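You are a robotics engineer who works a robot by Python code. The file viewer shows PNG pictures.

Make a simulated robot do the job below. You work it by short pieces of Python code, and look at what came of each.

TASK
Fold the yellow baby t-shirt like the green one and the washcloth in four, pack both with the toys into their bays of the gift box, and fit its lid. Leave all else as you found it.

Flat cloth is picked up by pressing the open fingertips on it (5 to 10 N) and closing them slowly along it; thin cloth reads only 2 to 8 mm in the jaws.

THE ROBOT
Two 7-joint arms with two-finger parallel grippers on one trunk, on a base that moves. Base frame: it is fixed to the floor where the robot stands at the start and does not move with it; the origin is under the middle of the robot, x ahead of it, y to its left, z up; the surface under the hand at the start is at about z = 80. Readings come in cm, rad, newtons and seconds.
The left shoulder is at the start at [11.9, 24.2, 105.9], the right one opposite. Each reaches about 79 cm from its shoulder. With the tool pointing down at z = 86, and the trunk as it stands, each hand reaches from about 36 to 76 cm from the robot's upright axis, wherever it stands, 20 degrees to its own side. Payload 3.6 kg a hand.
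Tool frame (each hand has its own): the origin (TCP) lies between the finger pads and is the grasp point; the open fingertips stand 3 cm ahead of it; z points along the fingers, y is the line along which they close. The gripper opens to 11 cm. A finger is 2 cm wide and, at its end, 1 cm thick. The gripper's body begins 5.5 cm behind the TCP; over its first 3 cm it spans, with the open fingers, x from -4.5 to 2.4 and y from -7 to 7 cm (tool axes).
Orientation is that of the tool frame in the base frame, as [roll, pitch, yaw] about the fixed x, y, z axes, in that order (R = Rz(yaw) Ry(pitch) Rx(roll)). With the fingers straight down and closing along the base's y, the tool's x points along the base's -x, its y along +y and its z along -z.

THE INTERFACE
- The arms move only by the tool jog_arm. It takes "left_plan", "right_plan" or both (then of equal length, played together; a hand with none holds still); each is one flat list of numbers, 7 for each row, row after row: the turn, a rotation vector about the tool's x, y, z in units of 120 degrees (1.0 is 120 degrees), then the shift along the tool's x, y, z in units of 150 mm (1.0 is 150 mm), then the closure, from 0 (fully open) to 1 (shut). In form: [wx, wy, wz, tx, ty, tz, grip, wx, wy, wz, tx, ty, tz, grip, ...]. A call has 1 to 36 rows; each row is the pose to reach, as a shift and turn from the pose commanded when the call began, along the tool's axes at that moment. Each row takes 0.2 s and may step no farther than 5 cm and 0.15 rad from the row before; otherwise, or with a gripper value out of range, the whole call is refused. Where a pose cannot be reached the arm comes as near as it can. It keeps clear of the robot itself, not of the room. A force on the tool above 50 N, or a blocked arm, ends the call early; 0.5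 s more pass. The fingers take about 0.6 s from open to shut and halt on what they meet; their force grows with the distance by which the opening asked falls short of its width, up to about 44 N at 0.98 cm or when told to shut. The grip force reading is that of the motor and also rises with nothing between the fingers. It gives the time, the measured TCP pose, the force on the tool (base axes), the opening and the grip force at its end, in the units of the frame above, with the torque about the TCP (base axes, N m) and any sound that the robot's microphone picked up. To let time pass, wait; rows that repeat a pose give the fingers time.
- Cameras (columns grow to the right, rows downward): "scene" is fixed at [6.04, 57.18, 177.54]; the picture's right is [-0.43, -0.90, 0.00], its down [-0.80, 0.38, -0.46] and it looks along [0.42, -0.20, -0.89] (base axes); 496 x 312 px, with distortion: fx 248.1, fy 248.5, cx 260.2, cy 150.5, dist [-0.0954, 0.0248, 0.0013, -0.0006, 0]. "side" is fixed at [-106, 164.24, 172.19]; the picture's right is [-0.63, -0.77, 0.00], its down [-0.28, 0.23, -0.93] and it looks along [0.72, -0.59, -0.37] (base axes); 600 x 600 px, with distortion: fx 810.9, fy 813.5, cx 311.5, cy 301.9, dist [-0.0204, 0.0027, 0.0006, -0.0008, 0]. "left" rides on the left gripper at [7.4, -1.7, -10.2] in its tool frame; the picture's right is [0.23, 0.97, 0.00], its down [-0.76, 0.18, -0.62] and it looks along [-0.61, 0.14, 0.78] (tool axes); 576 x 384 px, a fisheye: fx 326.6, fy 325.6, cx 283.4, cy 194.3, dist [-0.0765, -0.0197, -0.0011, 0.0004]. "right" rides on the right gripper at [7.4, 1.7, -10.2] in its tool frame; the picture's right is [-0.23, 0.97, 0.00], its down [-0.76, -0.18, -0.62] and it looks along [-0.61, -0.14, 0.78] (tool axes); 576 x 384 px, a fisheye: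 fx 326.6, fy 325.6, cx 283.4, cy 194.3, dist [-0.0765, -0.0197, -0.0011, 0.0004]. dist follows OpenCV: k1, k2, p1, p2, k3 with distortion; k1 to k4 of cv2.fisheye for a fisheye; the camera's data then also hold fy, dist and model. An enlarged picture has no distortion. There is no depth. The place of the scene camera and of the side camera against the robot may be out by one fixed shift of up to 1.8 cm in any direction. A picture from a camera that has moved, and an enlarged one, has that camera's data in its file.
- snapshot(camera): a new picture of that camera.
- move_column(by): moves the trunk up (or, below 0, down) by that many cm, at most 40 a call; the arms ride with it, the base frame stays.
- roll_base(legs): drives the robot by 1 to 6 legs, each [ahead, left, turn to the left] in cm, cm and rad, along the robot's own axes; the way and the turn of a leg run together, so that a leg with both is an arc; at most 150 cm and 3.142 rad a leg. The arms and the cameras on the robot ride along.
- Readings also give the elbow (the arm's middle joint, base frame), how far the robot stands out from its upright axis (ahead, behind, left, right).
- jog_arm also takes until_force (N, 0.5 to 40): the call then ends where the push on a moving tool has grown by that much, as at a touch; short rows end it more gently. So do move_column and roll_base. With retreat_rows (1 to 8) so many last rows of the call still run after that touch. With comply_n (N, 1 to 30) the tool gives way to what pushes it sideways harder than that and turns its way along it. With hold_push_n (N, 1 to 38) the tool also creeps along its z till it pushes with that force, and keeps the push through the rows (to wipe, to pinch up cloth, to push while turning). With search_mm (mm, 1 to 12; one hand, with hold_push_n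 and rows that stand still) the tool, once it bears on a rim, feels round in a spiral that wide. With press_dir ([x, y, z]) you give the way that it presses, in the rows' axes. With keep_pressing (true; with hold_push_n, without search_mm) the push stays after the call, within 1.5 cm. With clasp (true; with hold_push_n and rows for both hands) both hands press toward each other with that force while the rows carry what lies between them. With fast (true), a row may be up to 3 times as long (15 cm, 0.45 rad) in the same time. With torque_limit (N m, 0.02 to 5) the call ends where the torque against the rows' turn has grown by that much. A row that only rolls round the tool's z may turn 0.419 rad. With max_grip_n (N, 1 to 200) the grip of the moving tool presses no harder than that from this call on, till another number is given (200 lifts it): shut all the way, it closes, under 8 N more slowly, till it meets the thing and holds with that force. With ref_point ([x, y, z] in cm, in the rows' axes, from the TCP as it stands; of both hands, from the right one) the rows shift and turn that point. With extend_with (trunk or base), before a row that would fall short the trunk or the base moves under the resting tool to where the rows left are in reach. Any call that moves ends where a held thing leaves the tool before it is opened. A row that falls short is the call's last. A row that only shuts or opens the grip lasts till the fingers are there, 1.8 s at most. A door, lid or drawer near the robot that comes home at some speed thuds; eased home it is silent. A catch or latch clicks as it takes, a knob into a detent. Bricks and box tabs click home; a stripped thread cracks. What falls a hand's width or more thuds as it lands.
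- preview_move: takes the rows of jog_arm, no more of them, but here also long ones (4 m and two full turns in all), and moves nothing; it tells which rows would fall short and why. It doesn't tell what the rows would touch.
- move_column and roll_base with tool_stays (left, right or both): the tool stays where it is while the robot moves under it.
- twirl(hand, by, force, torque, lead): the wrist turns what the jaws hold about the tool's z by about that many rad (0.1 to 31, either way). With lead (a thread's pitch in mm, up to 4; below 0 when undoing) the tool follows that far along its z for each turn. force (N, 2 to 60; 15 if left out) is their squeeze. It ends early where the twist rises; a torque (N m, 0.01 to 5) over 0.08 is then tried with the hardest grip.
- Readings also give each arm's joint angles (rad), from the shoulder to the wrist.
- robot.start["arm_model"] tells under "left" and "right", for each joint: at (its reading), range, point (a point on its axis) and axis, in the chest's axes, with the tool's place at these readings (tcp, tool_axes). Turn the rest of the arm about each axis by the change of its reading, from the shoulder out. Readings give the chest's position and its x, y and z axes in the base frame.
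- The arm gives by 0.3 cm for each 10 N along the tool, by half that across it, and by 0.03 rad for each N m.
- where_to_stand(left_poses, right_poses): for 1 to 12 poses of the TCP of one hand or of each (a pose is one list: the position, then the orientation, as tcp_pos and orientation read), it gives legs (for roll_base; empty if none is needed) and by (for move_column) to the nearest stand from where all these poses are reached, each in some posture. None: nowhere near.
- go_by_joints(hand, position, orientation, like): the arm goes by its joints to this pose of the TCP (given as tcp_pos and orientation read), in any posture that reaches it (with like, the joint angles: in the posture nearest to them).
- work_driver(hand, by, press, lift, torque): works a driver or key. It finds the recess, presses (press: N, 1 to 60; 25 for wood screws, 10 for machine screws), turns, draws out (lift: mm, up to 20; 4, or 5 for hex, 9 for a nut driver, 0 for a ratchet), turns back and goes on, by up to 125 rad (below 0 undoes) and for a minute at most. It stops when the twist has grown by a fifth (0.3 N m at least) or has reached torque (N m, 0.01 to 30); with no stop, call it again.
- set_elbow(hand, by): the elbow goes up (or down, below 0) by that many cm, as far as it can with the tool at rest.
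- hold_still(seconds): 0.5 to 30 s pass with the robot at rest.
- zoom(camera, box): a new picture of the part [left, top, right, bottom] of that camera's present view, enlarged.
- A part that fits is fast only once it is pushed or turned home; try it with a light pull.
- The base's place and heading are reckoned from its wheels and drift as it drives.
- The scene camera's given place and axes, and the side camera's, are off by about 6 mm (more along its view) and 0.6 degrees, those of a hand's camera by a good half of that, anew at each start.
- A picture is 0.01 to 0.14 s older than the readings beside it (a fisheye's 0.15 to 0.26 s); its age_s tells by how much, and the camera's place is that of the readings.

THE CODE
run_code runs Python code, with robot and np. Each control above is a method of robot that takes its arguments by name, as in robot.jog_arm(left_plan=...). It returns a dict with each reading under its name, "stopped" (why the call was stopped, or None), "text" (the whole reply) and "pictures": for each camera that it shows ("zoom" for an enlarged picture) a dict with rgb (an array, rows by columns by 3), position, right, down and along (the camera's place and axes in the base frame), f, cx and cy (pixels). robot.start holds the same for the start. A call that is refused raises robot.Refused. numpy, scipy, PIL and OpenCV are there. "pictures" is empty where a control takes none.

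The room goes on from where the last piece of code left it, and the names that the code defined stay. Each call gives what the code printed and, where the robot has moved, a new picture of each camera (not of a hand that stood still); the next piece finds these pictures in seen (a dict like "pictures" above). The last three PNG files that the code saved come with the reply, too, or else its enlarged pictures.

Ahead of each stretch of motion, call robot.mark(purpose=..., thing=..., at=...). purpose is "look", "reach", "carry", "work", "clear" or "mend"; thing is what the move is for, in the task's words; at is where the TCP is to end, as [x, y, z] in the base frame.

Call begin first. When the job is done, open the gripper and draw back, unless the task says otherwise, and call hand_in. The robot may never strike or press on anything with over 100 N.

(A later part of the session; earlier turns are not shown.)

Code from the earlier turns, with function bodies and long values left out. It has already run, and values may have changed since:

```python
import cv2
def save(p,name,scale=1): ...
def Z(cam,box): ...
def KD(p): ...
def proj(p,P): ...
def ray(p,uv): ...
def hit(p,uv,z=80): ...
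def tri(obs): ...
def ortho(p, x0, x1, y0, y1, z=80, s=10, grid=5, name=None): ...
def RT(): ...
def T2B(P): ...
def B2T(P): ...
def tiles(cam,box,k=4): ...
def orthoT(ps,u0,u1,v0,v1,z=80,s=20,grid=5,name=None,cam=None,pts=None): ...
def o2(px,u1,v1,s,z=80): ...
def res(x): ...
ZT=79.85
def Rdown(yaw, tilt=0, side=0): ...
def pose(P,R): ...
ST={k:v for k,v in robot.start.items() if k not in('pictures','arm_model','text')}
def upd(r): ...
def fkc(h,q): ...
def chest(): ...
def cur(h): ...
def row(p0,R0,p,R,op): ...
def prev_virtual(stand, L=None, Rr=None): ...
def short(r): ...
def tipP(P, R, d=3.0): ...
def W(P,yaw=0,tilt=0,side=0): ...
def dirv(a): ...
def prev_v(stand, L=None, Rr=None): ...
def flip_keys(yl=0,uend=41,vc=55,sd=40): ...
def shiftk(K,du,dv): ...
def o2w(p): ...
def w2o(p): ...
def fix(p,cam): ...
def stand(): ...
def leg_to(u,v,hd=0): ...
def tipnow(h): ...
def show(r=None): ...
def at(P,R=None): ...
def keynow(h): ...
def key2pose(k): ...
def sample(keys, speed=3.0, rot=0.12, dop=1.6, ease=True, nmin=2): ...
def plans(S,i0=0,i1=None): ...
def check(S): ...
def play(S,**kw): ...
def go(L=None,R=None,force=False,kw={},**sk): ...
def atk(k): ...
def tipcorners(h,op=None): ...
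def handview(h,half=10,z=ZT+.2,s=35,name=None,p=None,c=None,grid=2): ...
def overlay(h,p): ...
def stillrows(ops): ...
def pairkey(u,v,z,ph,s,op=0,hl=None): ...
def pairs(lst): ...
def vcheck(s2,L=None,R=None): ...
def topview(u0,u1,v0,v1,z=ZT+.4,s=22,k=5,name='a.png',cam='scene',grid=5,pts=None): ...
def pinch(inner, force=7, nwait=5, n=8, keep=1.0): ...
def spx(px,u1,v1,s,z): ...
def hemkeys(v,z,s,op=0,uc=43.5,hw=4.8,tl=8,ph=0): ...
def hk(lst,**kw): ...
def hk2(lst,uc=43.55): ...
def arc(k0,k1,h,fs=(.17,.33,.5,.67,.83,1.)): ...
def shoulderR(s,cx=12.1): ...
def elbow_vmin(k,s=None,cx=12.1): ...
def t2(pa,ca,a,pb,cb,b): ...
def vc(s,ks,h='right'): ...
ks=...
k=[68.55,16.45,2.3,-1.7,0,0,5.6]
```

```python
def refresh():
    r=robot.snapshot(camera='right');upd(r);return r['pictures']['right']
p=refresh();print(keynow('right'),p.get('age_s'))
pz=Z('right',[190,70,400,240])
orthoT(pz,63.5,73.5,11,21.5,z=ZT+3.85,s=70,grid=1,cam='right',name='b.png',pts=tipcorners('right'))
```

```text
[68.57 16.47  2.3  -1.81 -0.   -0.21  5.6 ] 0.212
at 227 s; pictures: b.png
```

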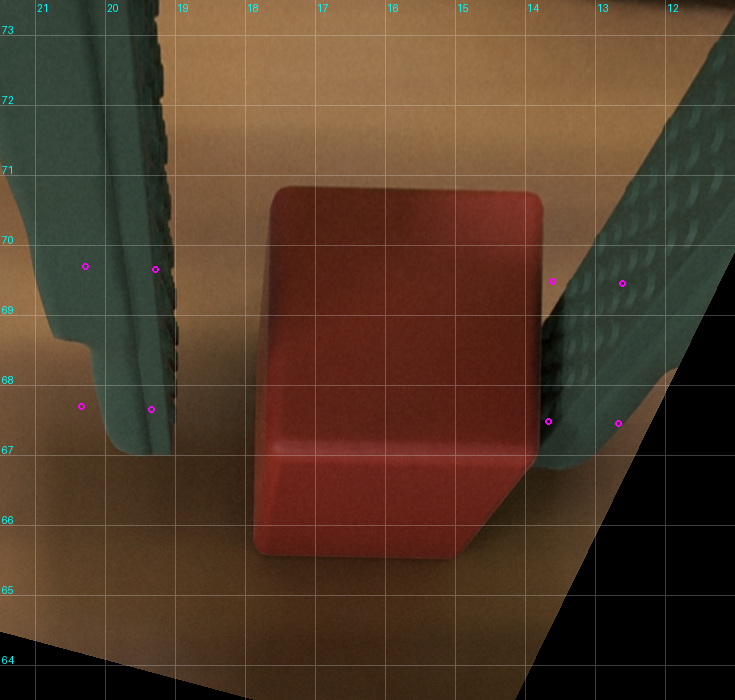

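```python
k=[68.88,15.7,2.3,-1.7,0,0,3.2]
robot.mark(purpose='reach',thing='red cube toy',at=atk(k))
S={'right':np.array([[68.72,16.1,2.3,-1.7,0,0,5.4],[68.86,15.75,2.3,-1.7,0,0,4.9],[68.88,15.7,2.3,-1.7,0,0,4.2],k,k])}
play(S)
if 3.4<ST['right_opening']<4.1:
    ks=[[68.9,15.2,5.5,-1.5,0,0,3.2],[70.5,6,11,-1,0,0,3.2],[75.3,-25,11.5,0,0,0,3.2],[76.3,-34.2,8.8,0,0,0,3.2],[76.35,-35.1,5.6,0,0,0,3.2]]
    robot.mark(purpose='carry',thing='red cube toy',at=atk(ks[-1]))
    go(R=ks,speed=3.3)
```

```text
left_mean force : [0.53, 0.15, 0.76]
right_mean force : [0.21, 0.12, 0.81]
right joints allow a turn about the tool's z of : [1.222, -5.061]
left tip [38.11 40.98 97.  ] F [0.54 0.01 0.8 ] open 3.95 gf 0.1 q [ 2.1   1.21 -1.38  2.17  2.64 -2.27  0.08] elb [ 12.79  55.07 109.89]
right tip [68.87 15.7  82.18] F [ 0.08 -0.35  0.  ] open 3.89 gf 26.7 q [ 1.76  0.09 -1.44  0.97  2.07 -1.98  1.91] elb [ 56.33 -10.39 103.4 ]
t 228.9 stand [ 7.32 -2.24 20.22] chest [ 16.91   0.81 106.54] [-17.8, 58.5]
rows 20 | every row is in reach
right joints allow a turn about the tool's z of : [1.92, -4.538]
left tip [38.11 40.96 97.02] F [0.29 0.21 0.4 ] open 3.95 gf 0.0 q [ 2.1   1.21 -1.38  2.17  2.64 -2.27  0.09] elb [ 12.93  55.14 109.83]
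right tip [ 76.48 -35.13  85.36] F [-0.11 -0.28 -0.2 ] open 3.89 gf 26.4 q [ 1.66  1.23 -1.24  1.29  2.19 -2.09  1.1 ] elb [ 48.99 -43.54 104.29]
t 233.3 stand [ 7.32 -2.24 20.33] chest [ 16.96   0.8  106.43] [-17.8, 58.5]
at 233 s; pictures: scene, right, side
```

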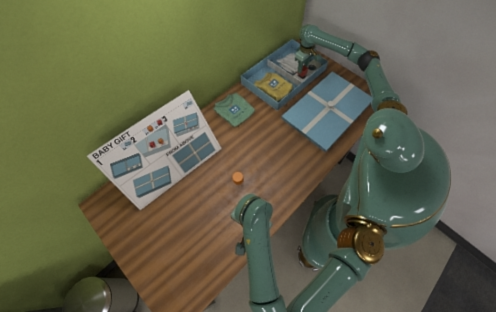

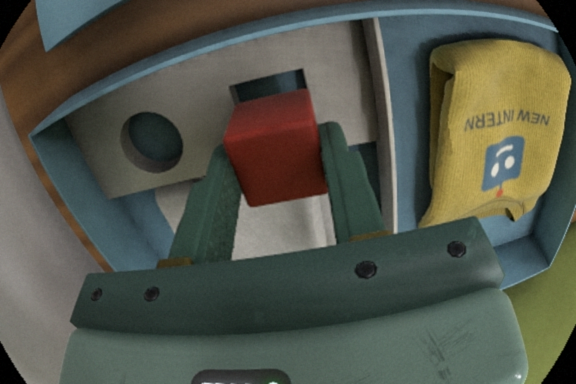

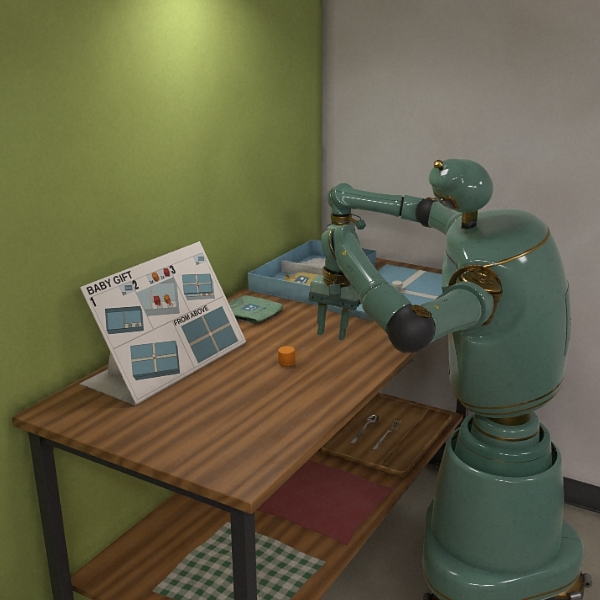

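```python
p=refresh();k=keynow('right');print(k)
pz=Z('right',[190,40,370,220])
orthoT(pz,71,81,-40.5,-29.5,z=ZT+1.95,s=70,grid=1,cam='right',name='a.png',pts=tipcorners('right'))
orthoT(pz,71,81,-40.5,-29.5,z=ZT+k[2]-2.25,s=70,grid=1,cam='right',name='b.png',pts=tipcorners('right'))
orthoT(p,69,83,-51,-27,z=ZT+1.95,s=40,grid=1,cam='right',name='c.png',pts=tipcorners('right'))
```

```text
[ 76.48 -35.13   5.51   0.25  -0.4   -0.03   3.2 ]
at 233 s; pictures: a.png, b.png, c.png
```

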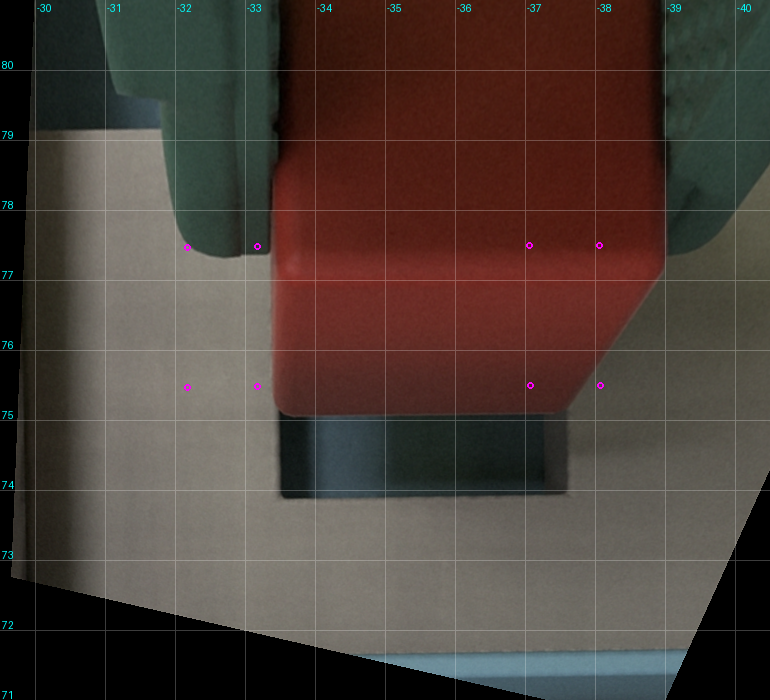

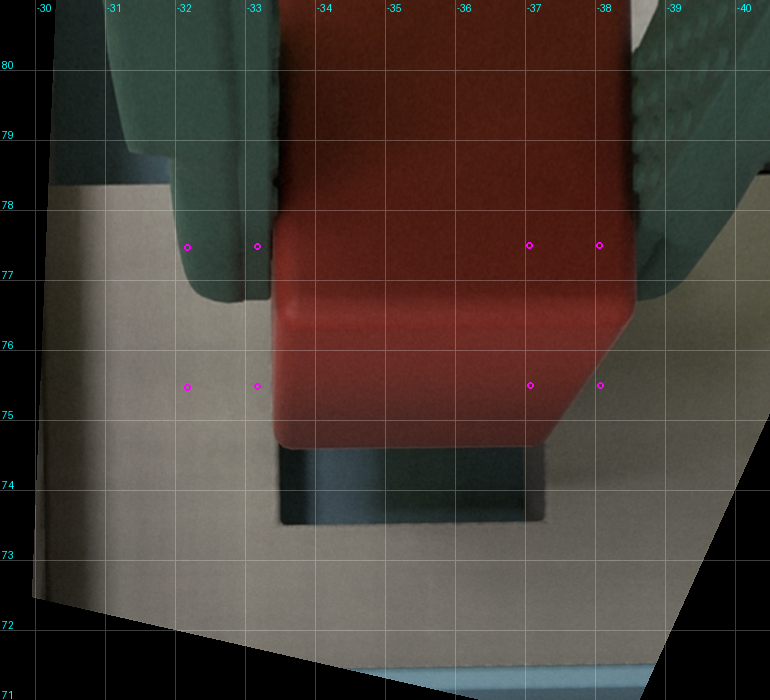

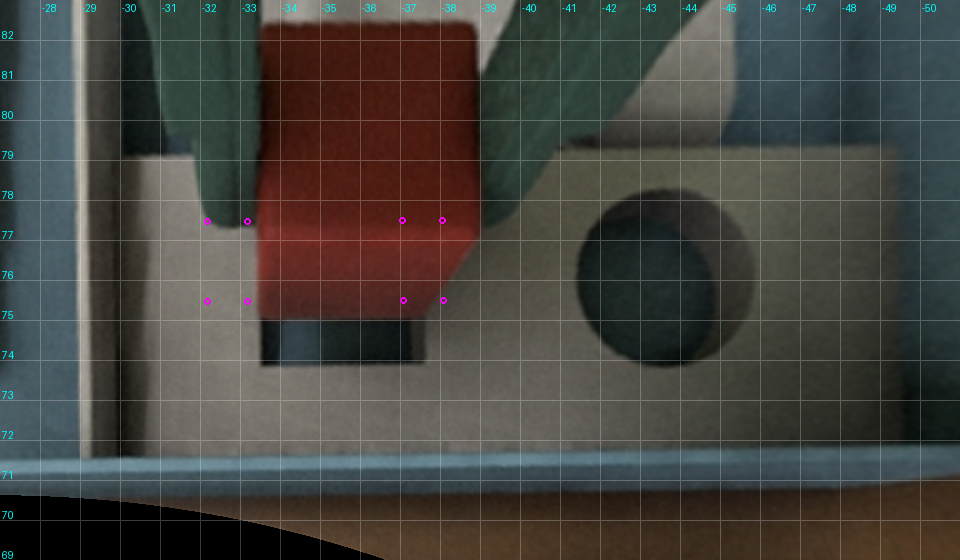

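```python
r=robot.snapshot(camera='right');print(r.get('time'),[k for k in r])
p2=r['pictures']['right']
print(np.abs(p2['rgb'].astype(int)-p['rgb']).mean(), cv2.phaseCorrelate(p['rgb'][20:120,100:230].mean(2),p2['rgb'][20:120,100:230].mean(2)))
pz=Z('right',[100,40,330,210])
for z,n in((1.25,'a.png'),):
    orthoT(pz,71,81,-48,-31.5,z=ZT+z,s=60,grid=1,cam='right',name=n,pts=tipcorners('right'))
print(B2T(fix(pz,'right')['position'])-[0,0,ZT])
save(Z('scene',[292,55,318,81]),'b.png',1.8)
save(Z('side',[320,235,370,285]),'c.png',1.3)
```

```text
None ['stopped', 'text', 'taken', 'pictures']
8.000200436439043 ((0.4945727346026416, 0.017945937251511168), 0.9348334431257371)
[ 69.07 -33.43  18.71]
at 233 s; pictures: a.png, b.png, c.png
```

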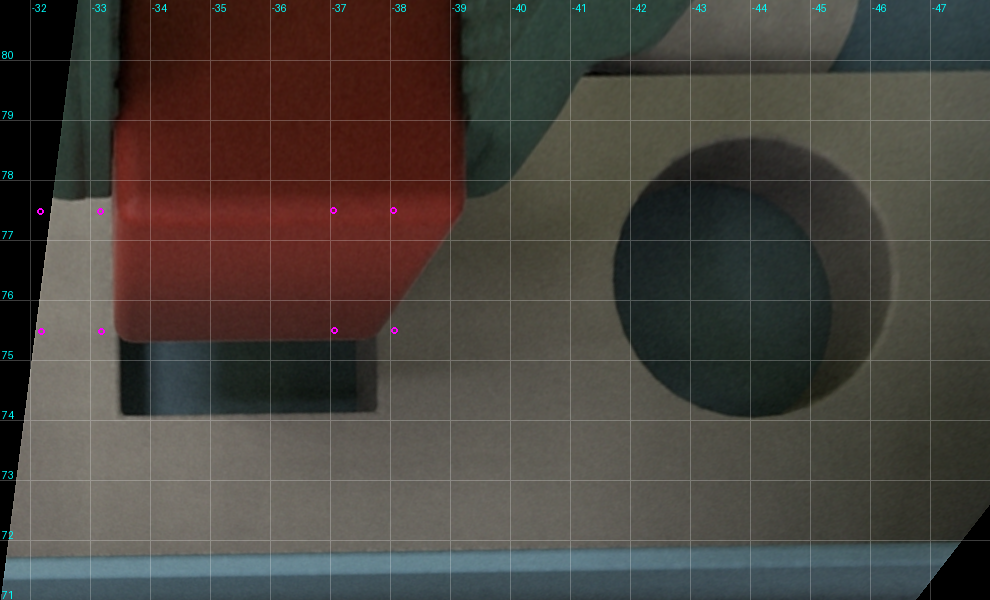

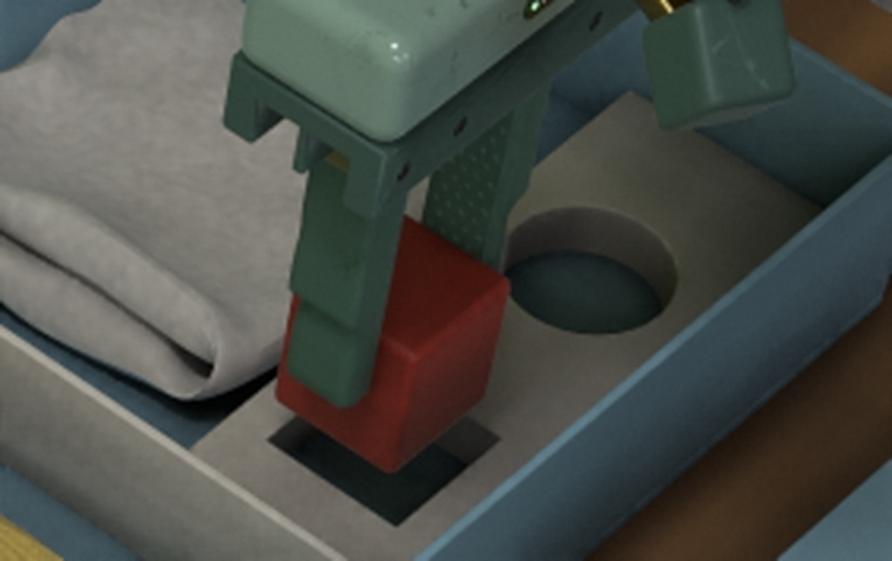

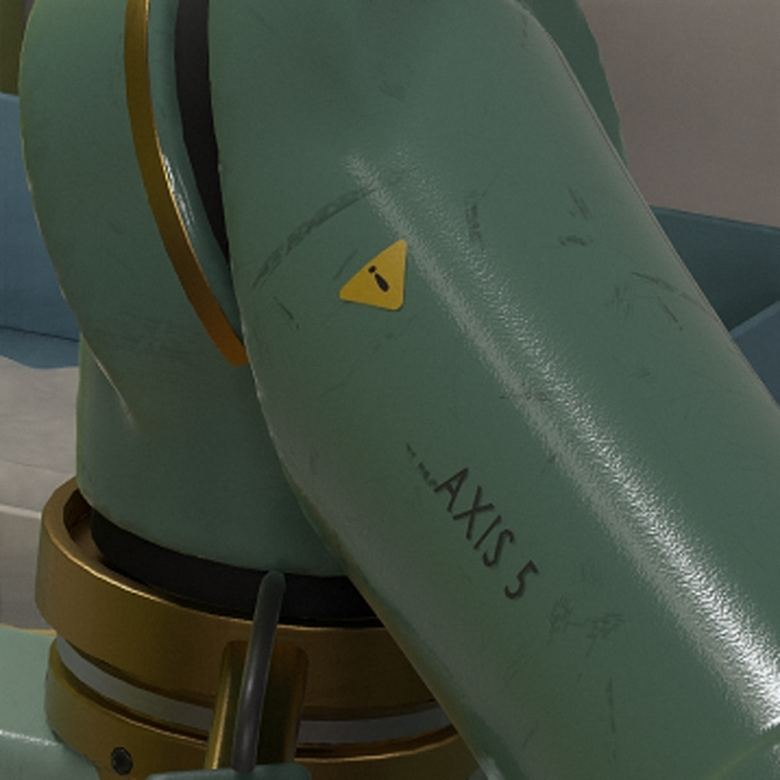

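```python
kx=[76.23,-35.45,0,0.55,-0.2,0,3.2]
def kz(z,k=None,op=None):
    k=list(kx if k is None else k);k[2]=z
    if op is not None: k[6]=op
    return k
S={'right':np.array([[76.33,-35.33,5.15,0.4,-0.3,0,3.2]]+[kz(z) for z in (4.7,4.25,3.8,3.4,3.0,2.6,2.3,2.05,1.85,1.65,1.5)])}
robot.mark(purpose='carry',thing='red cube toy',at=atk(kz(1.9)))
r=play(S,until_force=4)
print(keynow('right'))
save(Z('scene',[292,55,318,81]),'b.png',1.8)
```

```text
STOPPED: stopped in row 9 (right hand): the force on the tool changed by as much as was asked; the commanded pose now lies on the row's line, as far along as the tool got
right joints allow a turn about the tool's z of : [1.92, -4.189]
stopped in row 9 (right hand) : the force on the tool changed by as much as was asked; the commanded pose now lies on the row's line, as far along as the tool got
left tip [38.1  40.96 97.02] F [-0.26 -0.12  0.3 ] open 3.95 gf 0.1 q [ 2.1   1.21 -1.38  2.17  2.64 -2.27  0.09] elb [ 12.93  55.14 109.83]
right tip [ 76.28 -35.42  82.58] F [-0.24 -0.34  0.4 ] open 3.89 gf 26.5 q [ 1.59  1.24 -1.24  1.29  2.13 -1.99  1.04] elb [ 48.7  -43.76 103.5 ]
t 235.6 stand [ 7.32 -2.24 20.33] chest [ 16.94   0.81 106.42] [-17.8, 58.5]
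[ 76.28 -35.42   2.73   0.25  -0.4   -0.09   3.2 ]
at 236 s; pictures: scene, right, side, b.png
```

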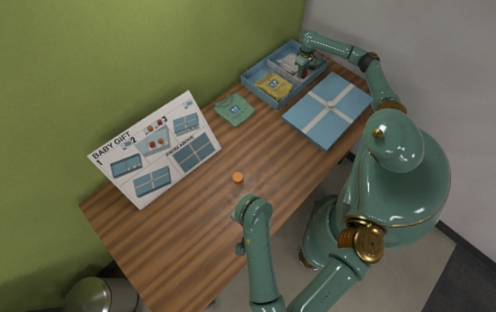

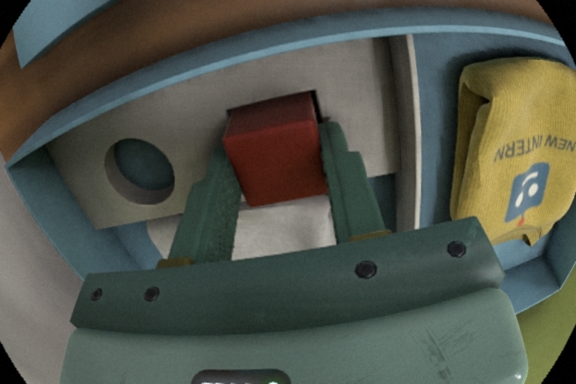

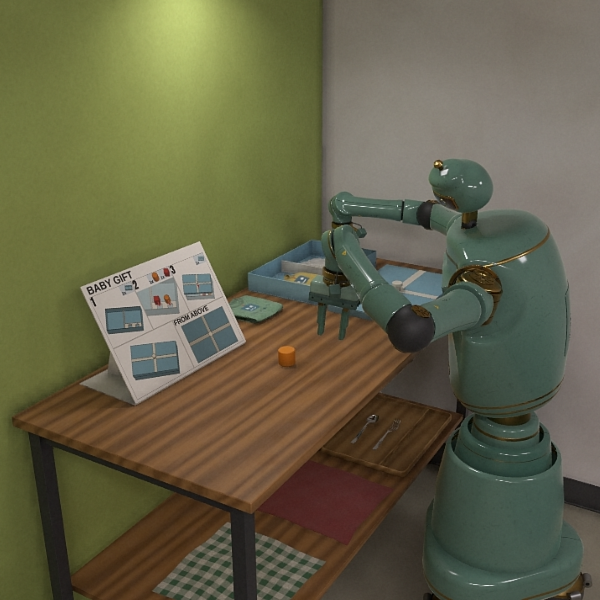

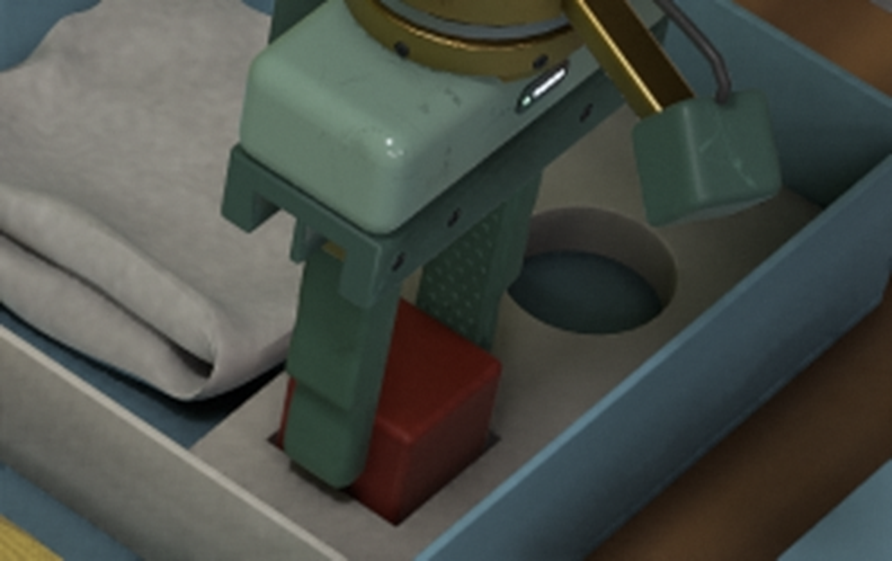

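```python
k=keynow('right');k[2]=2.7
robot.mark(purpose='clear',thing='red cube toy',at=atk(kz(6.5,k)))
S={'right':np.array([kz(2.72,k,4.6),kz(2.8,k,5.2),kz(3.3,k,5.4),kz(4.8,k,5.5),kz(6.8,k,5.6)])}
play(S)
ks=[[76.0,-33,10.0,1,0,0,5.7],[72,-14,12,8,0,0,6.2],[60.5,22,11,23,0,0,6.8],[57.9,28.2,8.2,25,0,0,7],[57.7,28.75,5.6,25,0,0,7]]
robot.mark(purpose='reach',thing='orange cylinder toy',at=atk(ks[-1]))
go(R=ks,speed=3.6)
```

```text
right joints allow a turn about the tool's z of : [1.92, -4.538]
left tip [38.11 40.96 97.01] F [-0.04 -0.09  0.4 ] open 3.95 gf 0.1 q [ 2.1   1.21 -1.38  2.17  2.64 -2.27  0.09] elb [ 12.93  55.14 109.83]
right tip [ 76.21 -35.41  86.6 ] F [ 0.01 -0.54  0.1 ] open 5.49 gf 0.0 q [ 1.67  1.25 -1.23  1.31  2.2  -2.13  1.13] elb [ 48.66 -43.84 104.58]
t 237.6 stand [ 7.32 -2.24 20.33] chest [ 16.95   0.8  106.42] [-17.8, 58.5]
rows 22 | every row is in reach
right joints allow a turn about the tool's z of : [1.571, -4.712]
left tip [38.1  40.98 97.02] F [-0.24 -0.34  0.6 ] open 3.95 gf 0.1 q [ 2.1   1.21 -1.38  2.17  2.64 -2.27  0.08] elb [ 12.89  55.06 109.89]
right tip [57.47 28.71 85.58] F [-0.14 -0.37  0.1 ] open 7.0 gf 0.1 q [ 1.83 -0.35 -1.43  0.67  2.12 -2.03  1.61] elb [ 48.95   1.18 105.79]
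t 242.5 stand [ 7.32 -2.24 20.33] chest [ 16.91   0.82 106.51] [-17.8, 58.5]
at 242 s; pictures: scene, right, side
```

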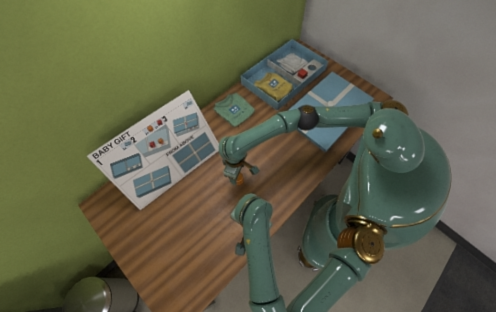

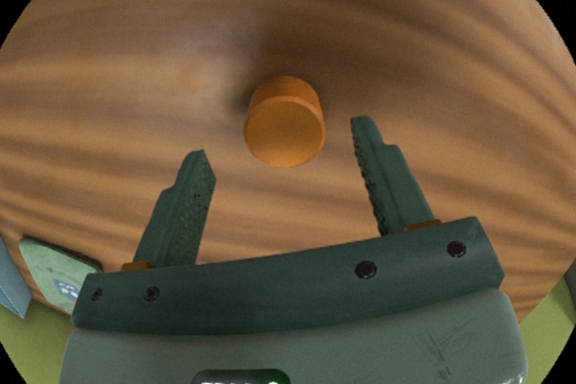

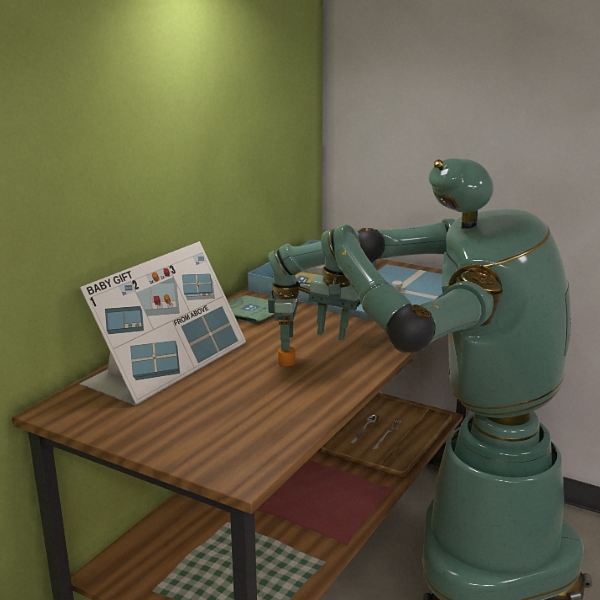

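```python
k=keynow('right');print(k)
pz=Z('right',[190,30,390,230])
orthoT(pz,k[0]-6,k[0]+6,k[1]-6,k[1]+6,z=ZT+3.85,s=60,grid=1,cam='right',name='b.png',pts=tipcorners('right'))
save(Z('scene',[292,58,318,81]),'c.png',1.6)
```

```text
[57.47 28.71  5.73 25.06 -0.4   0.03  7.  ]
at 242 s; pictures: b.png, c.png
```

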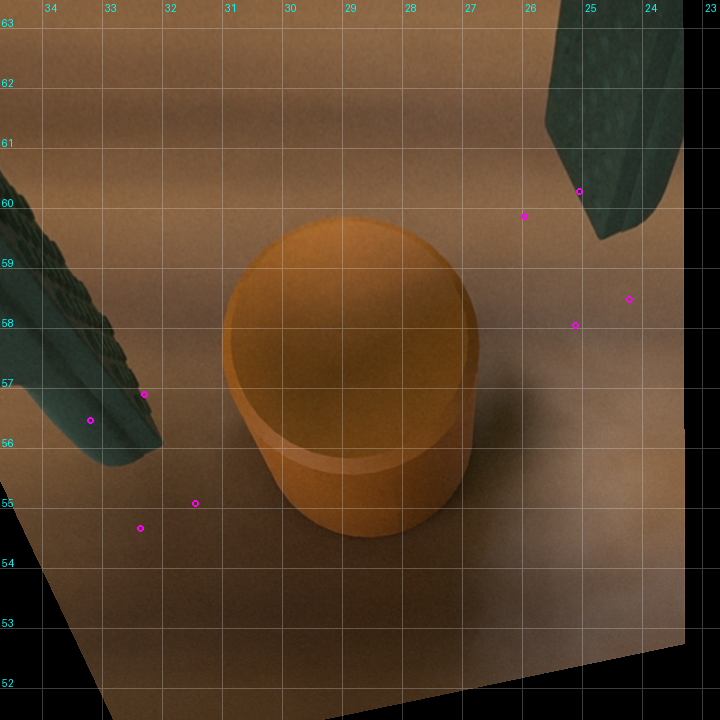

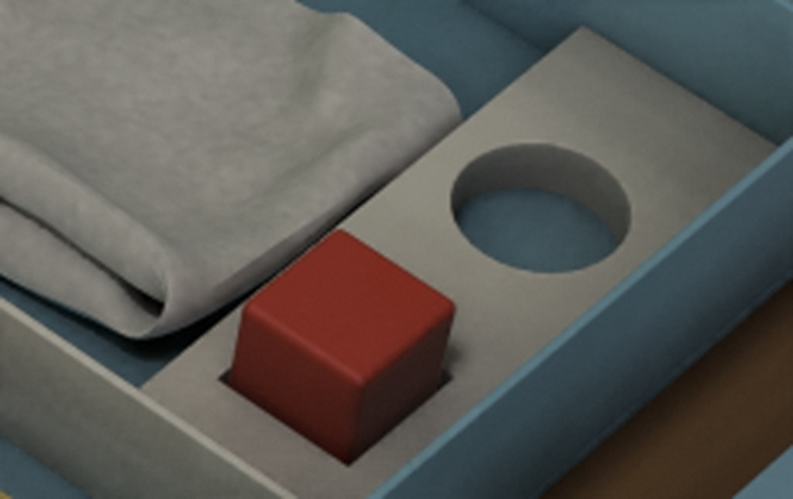

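```python
k=[57.7,29.0,2.0,25,0,0,3.55]
robot.mark(purpose='reach',thing='orange cylinder toy',at=atk(k))
S={'right':np.array([[57.6,28.87,5.0,25,-.2,0,6.8],kz(3.8,k,6.4),kz(2.7,k,6.0),kz(2.1,k,5.6),kz(2.0,k,5.0),kz(2.0,k,4.3),k,k])}
play(S)
if 3.9<ST['right_opening']<4.6:
    ks=[[57.9,28.5,5.2,25,0,0,3.55],[61.5,19,10.5,21,0,0,3.55],[73.5,-28,11.5,3,0,0,3.55],[76.1,-42.4,9.0,0,0,0,3.55],[76.3,-43.7,4.8,0,0,0,3.55]]
    robot.mark(purpose='carry',thing='orange cylinder toy',at=atk(ks[-1]))
    go(R=ks,speed=3.4)
```

```text
left_mean force : [0.49, 0.1, 0.69]
right_mean force : [0.22, -0.48, 0.46]
right joints allow a turn about the tool's z of : [1.571, -4.538]
left tip [38.1  40.99 97.01] F [ 0.6  -0.12  0.7 ] open 3.95 gf 0.1 q [ 2.1   1.21 -1.38  2.17  2.64 -2.27  0.08] elb [ 12.89  55.07 109.8 ]
right tip [57.64 28.99 81.89] F [ 0.01 -0.54  0.3 ] open 4.23 gf 25.9 q [ 1.76 -0.36 -1.45  0.65  2.03 -1.94  1.55] elb [ 48.65   1.27 103.81]
t 245.0 stand [ 7.32 -2.24 20.33] chest [ 16.93   0.82 106.51] [-17.8, 58.5]
rows 26 | every row is in reach
right joints allow a turn about the tool's z of : [2.094, -3.84]
left tip [38.11 40.96 97.02] F [ 0.19 -0.07  0.3 ] open 3.95 gf 0.0 q [ 2.1   1.21 -1.38  2.17  2.64 -2.27  0.09] elb [ 12.94  55.14 109.8 ]
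right tip [ 76.41 -43.73  84.75] F [-0.57 -0.1  -0.3 ] open 4.23 gf 26.3 q [ 1.64  1.3  -1.23  1.1   2.14 -2.04  0.83] elb [ 47.5  -44.99 104.5 ]
t 250.7 stand [ 7.32 -2.24 20.33] chest [ 16.96   0.81 106.39] [-17.8, 58.5]
at 251 s; pictures: scene, right, side
```

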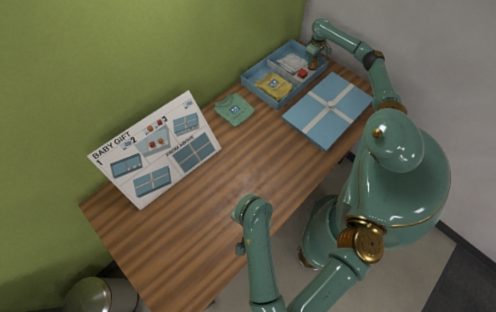

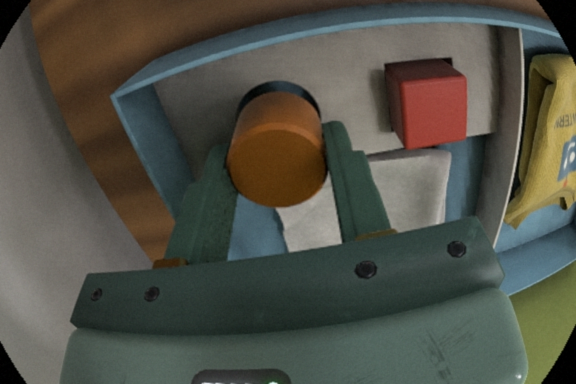

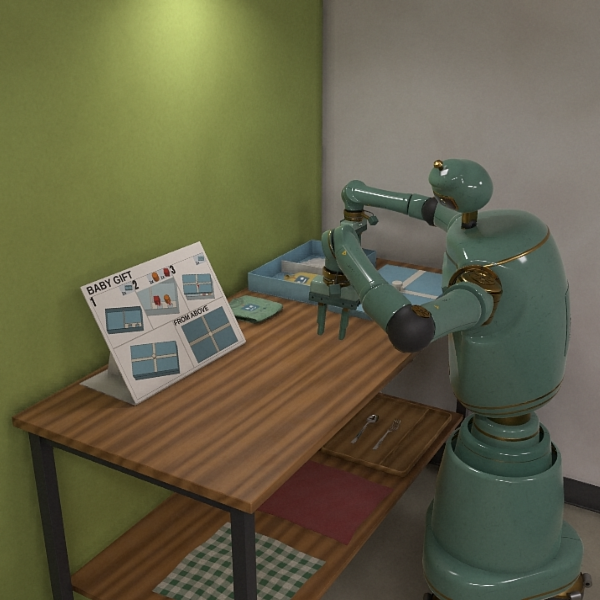

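```python
k=keynow('right');print(k)
pz=Z('right',[180,30,380,230])
orthoT(pz,71,81,-49,-38,z=ZT+1.45,s=70,grid=1,cam='right',name='a.png',pts=tipcorners('right'))
orthoT(pz,71,81,-49,-38,z=ZT+k[2]-1.85,s=70,grid=1,cam='right',name='b.png',pts=tipcorners('right'))
save(Z('scene',[298,54,322,76]),'c.png',1.6)
```

```text
[ 76.41 -43.73   4.9    0.08   0.11   0.09   3.55]
at 251 s; pictures: a.png, b.png, c.png
```

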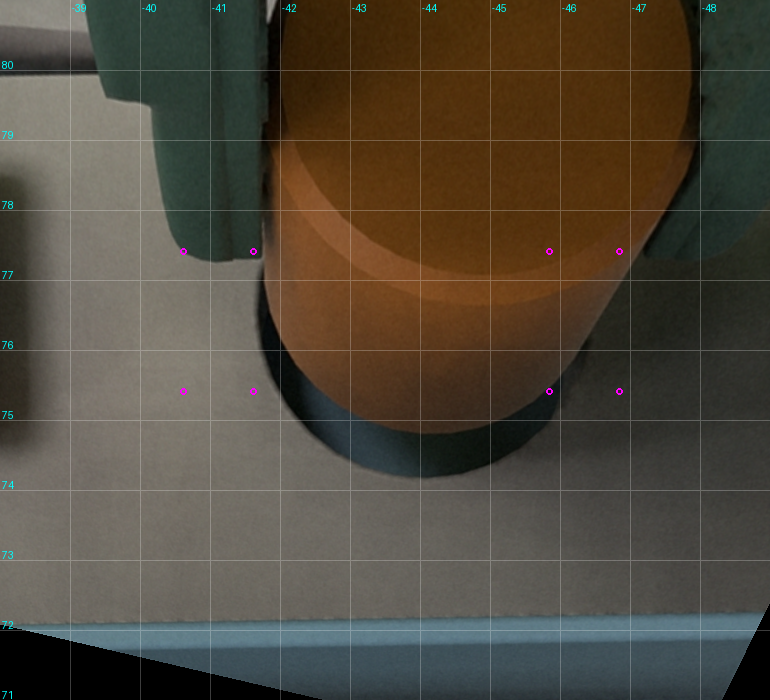

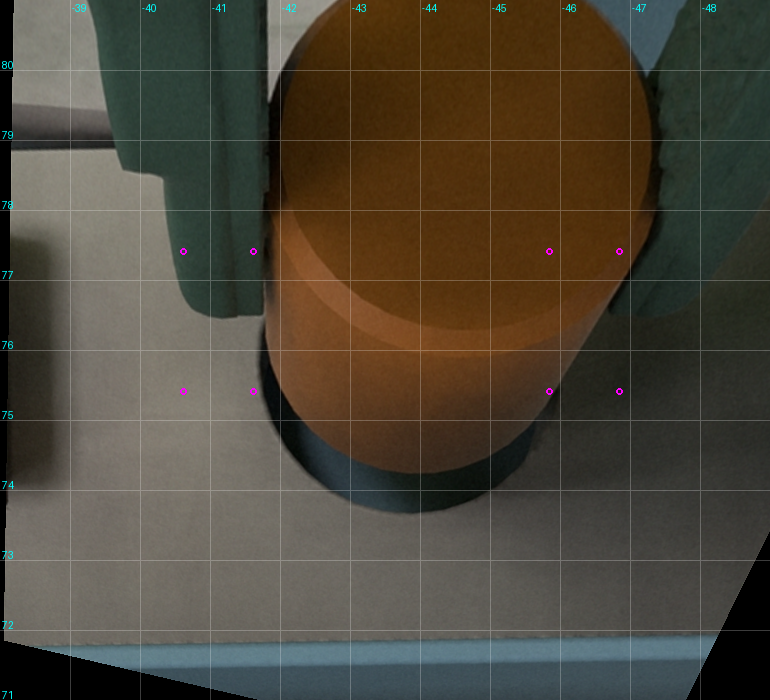

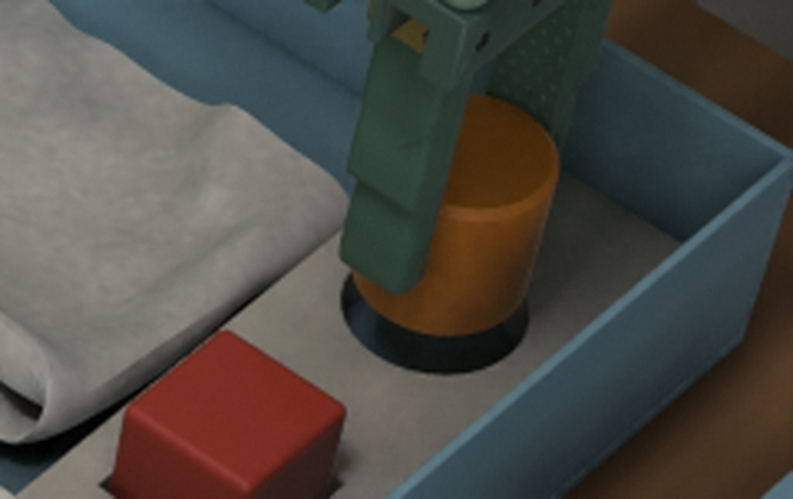

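```python
kx=[76.52,-43.8,0,0.08,0.1,0.09,3.55]
S={'right':np.array([kz(z) for z in (4.55,4.1,3.65,3.2,2.85,2.55,2.3,2.1,1.95,1.8)])}
robot.mark(purpose='carry',thing='orange cylinder toy',at=atk(kz(2.35)))
r=play(S,until_force=4)
print(keynow('right'))
save(Z('scene',[298,54,322,76]),'c.png',1.6)
```

```text
STOPPED: stopped in row 9 (right hand): the force on the tool changed by as much as was asked; the commanded pose now lies on the row's line, as far along as the tool got
right joints allow a turn about the tool's z of : [2.269, -3.84]
stopped in row 9 (right hand) : the force on the tool changed by as much as was asked; the commanded pose now lies on the row's line, as far along as the tool got
left tip [38.11 40.95 97.03] F [-0.02  0.22  0.3 ] open 3.95 gf 0.1 q [ 2.1   1.21 -1.38  2.17  2.64 -2.27  0.09] elb [ 12.94  55.14 109.8 ]
right tip [ 76.53 -43.79  82.22] F [-0.32 -0.84 -0.2 ] open 4.23 gf 26.9 q [ 1.58  1.29 -1.24  1.09  2.11 -1.95  0.77] elb [ 47.52 -44.89 103.79]
t 253.0 stand [ 7.32 -2.24 20.22] chest [ 16.95   0.8  106.39] [-17.7, 58.6]
[ 76.53 -43.79   2.37   0.08   0.11   0.09   3.55]
at 253 s; pictures: scene, right, side, c.png
```

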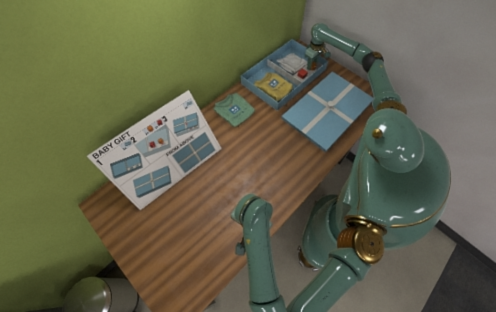

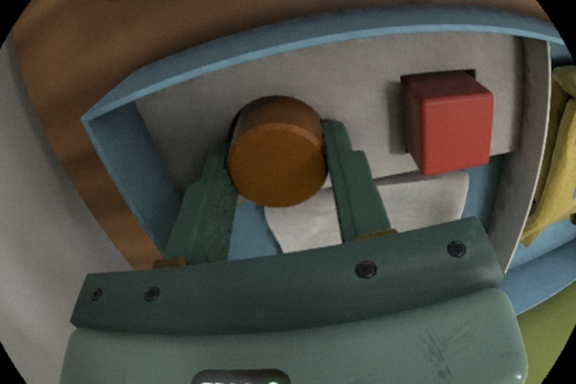

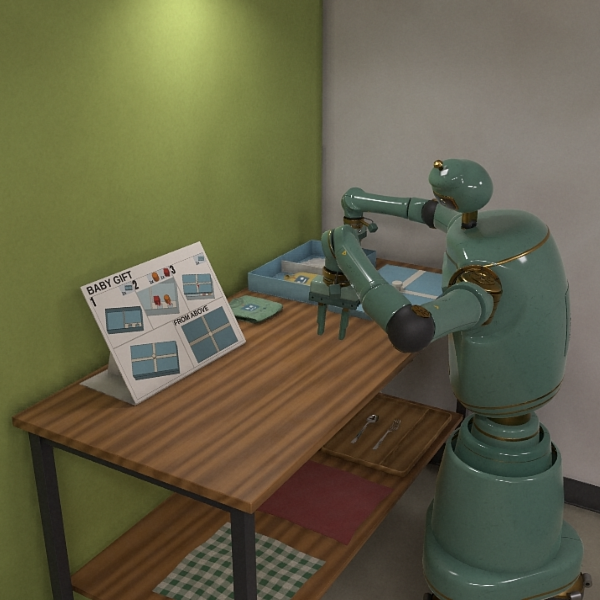

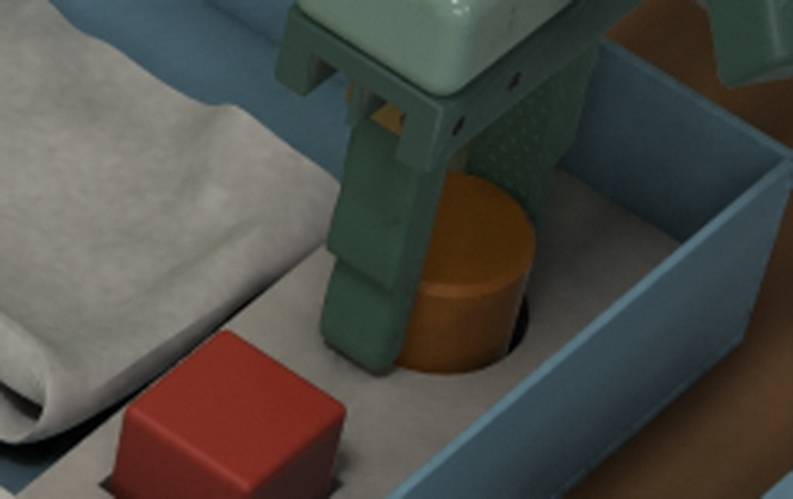

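```python
k=keynow('right');k[2]=2.37
robot.mark(purpose='clear',thing='orange cylinder toy',at=atk(kz(6.5,k)))
S={'right':np.array([kz(2.4,k,4.9),kz(2.5,k,5.5),kz(3.1,k,5.7),kz(4.8,k,5.7),kz(7.2,k,5.7)])}
play(S)
ks=[[74.5,-42.6,10.2,0,0,0,5.8],[64,-35.5,11.2,0,0,0,6],[54.5,-29.2,9.4,0,0,0,6.2],[53.3,-28.6,6.8,0,0,0,6.2]]
robot.mark(purpose='reach',thing='lid of the gift box',at=atk(ks[-1]))
go(R=ks,speed=3.2)
```

```text
right joints allow a turn about the tool's z of : [2.094, -4.014]
left tip [38.12 40.95 97.01] F [ 0.06 -0.13  0.3 ] open 3.95 gf 0.1 q [ 2.1   1.21 -1.38  2.17  2.64 -2.27  0.09] elb [ 12.94  55.14 109.8 ]
right tip [ 76.48 -43.88  87.  ] F [ 0.14 -0.48  0.  ] open 5.74 gf 0.1 q [ 1.68  1.29 -1.21  1.09  2.17 -2.14  0.87] elb [ 47.78 -44.78 105.  ]
t 254.5 stand [ 7.32 -2.24 20.33] chest [ 16.97   0.8  106.39] [-17.7, 58.6]
rows 11 | every row is in reach
right joints allow a turn about the tool's z of : [1.396, -4.712]
left tip [38.1  40.96 97.01] F [0.  0.  0.3] open 3.95 gf 0.2 q [ 2.1   1.21 -1.38  2.17  2.64 -2.27  0.08] elb [ 12.94  55.14 109.8 ]
right tip [ 53.28 -28.46  86.72] F [ 0.01 -0.54  0.2 ] open 6.05 gf 0.1 q [ 1.73  1.74 -1.35  2.4   2.31 -1.99  1.67] elb [ 35.57 -51.38 106.91]
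t 257.2 stand [ 7.32 -2.24 20.33] chest [ 16.92   0.78 106.47] [-17.7, 58.6]
at 257 s; pictures: scene, right, side
```

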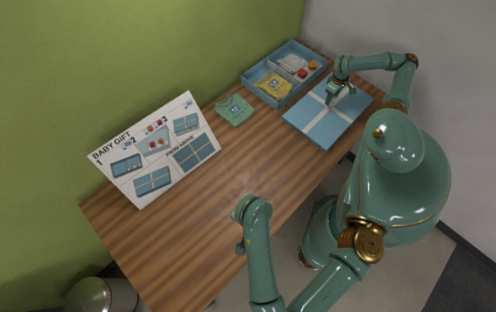

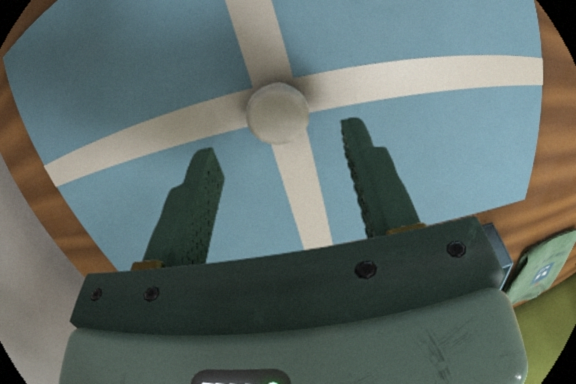

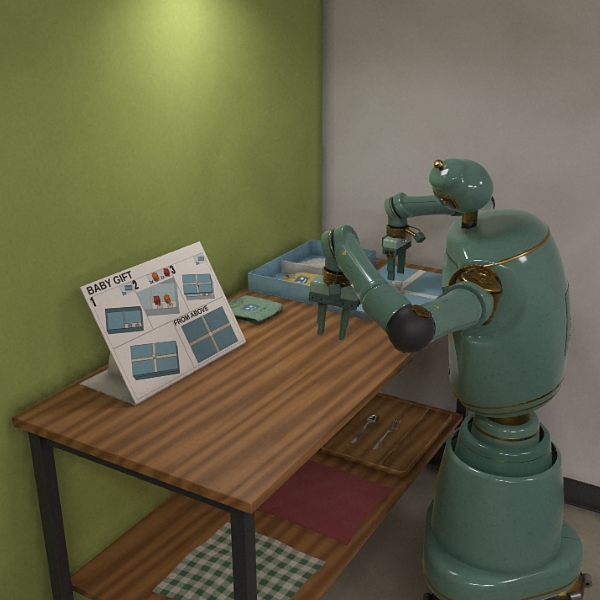

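```python
k=keynow('right');print(k)
pz=Z('right',[190,30,390,230])
orthoT(pz,k[0]-6,k[0]+6,k[1]-6,k[1]+6,z=ZT+4.7,s=60,grid=1,cam='right',name='b.png',pts=tipcorners('right'))
topview(68,100,-53,-6,z=ZT+1.8,s=22,k=6,name='a.png',grid=0)
save(Z('scene',[236,34,336,114]),'c.png',2)
```

```text
[ 53.28 -28.46   6.87   0.08   0.23   0.03   6.2 ]
at 257 s; pictures: b.png, a.png, c.png
```

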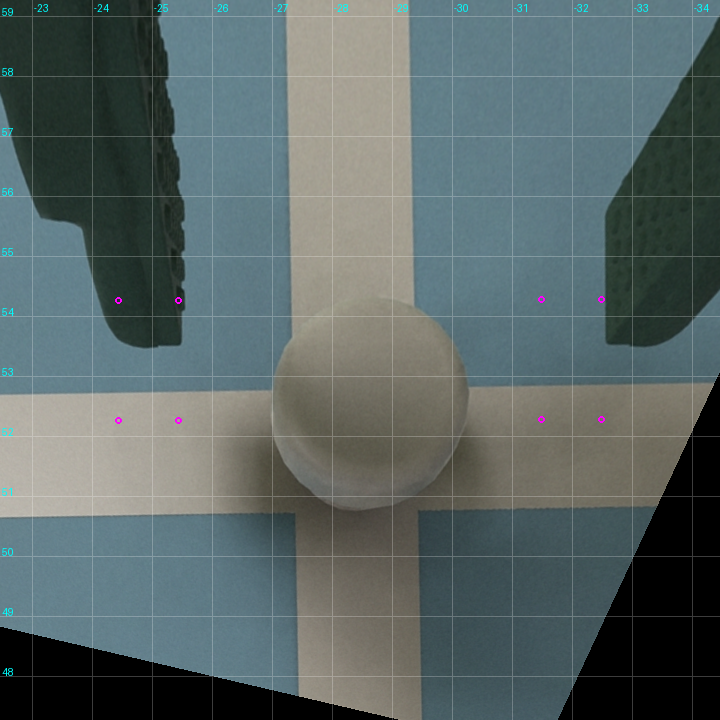

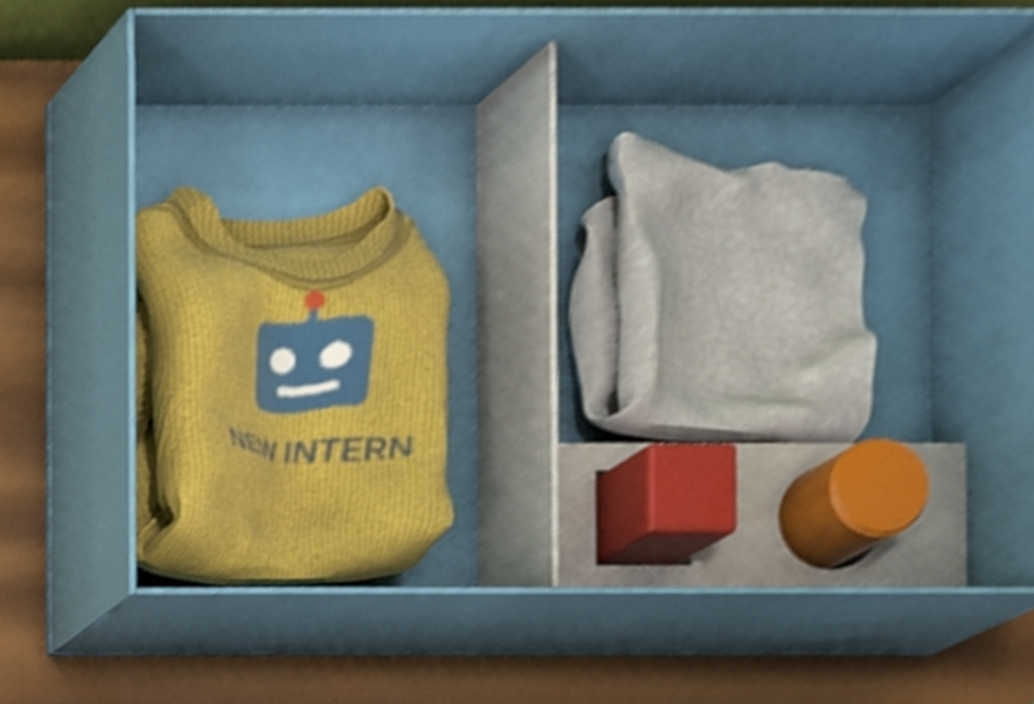

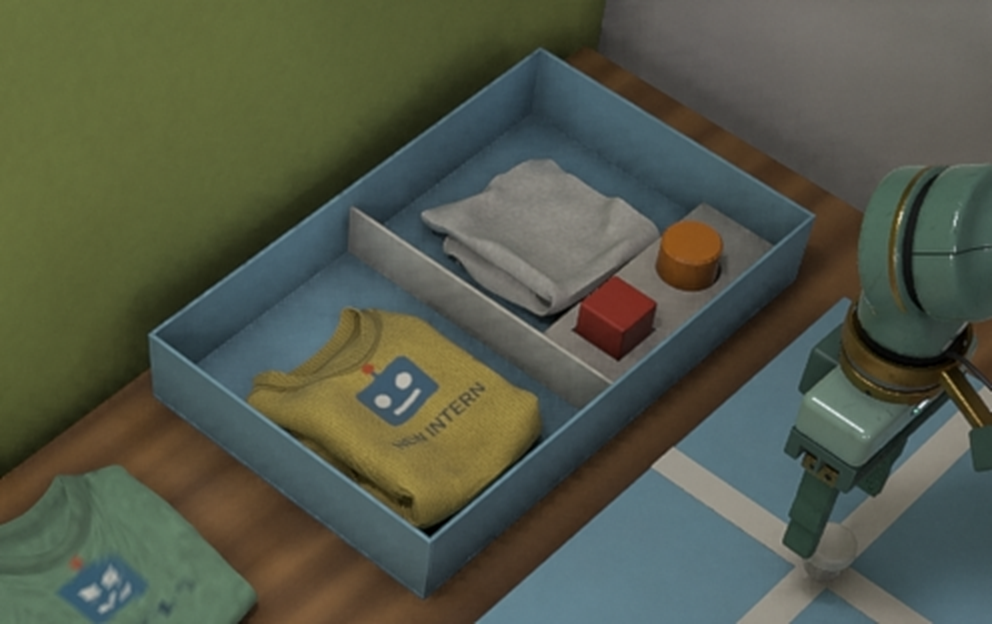

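```python
p=robot.snapshot(camera='right')['pictures']['right']
orthoT(p,44,69,-52,-5,z=ZT+2.3,s=22,grid=1,cam='right',name='a.png',pts=tipcorners('right'))
print(B2T(fix(p,'right')['position'])-[0,0,ZT])
topview(36,70,-53,-4,z=ZT+2.3,s=21,k=6,name='b.png',grid=1)
topview(68,99,-53,-6,z=ZT+5.9,s=22,k=6,name='c.png',grid=1)
```

```text
[ 45.76 -26.74  19.99]
at 257 s; pictures: a.png, b.png, c.png
```

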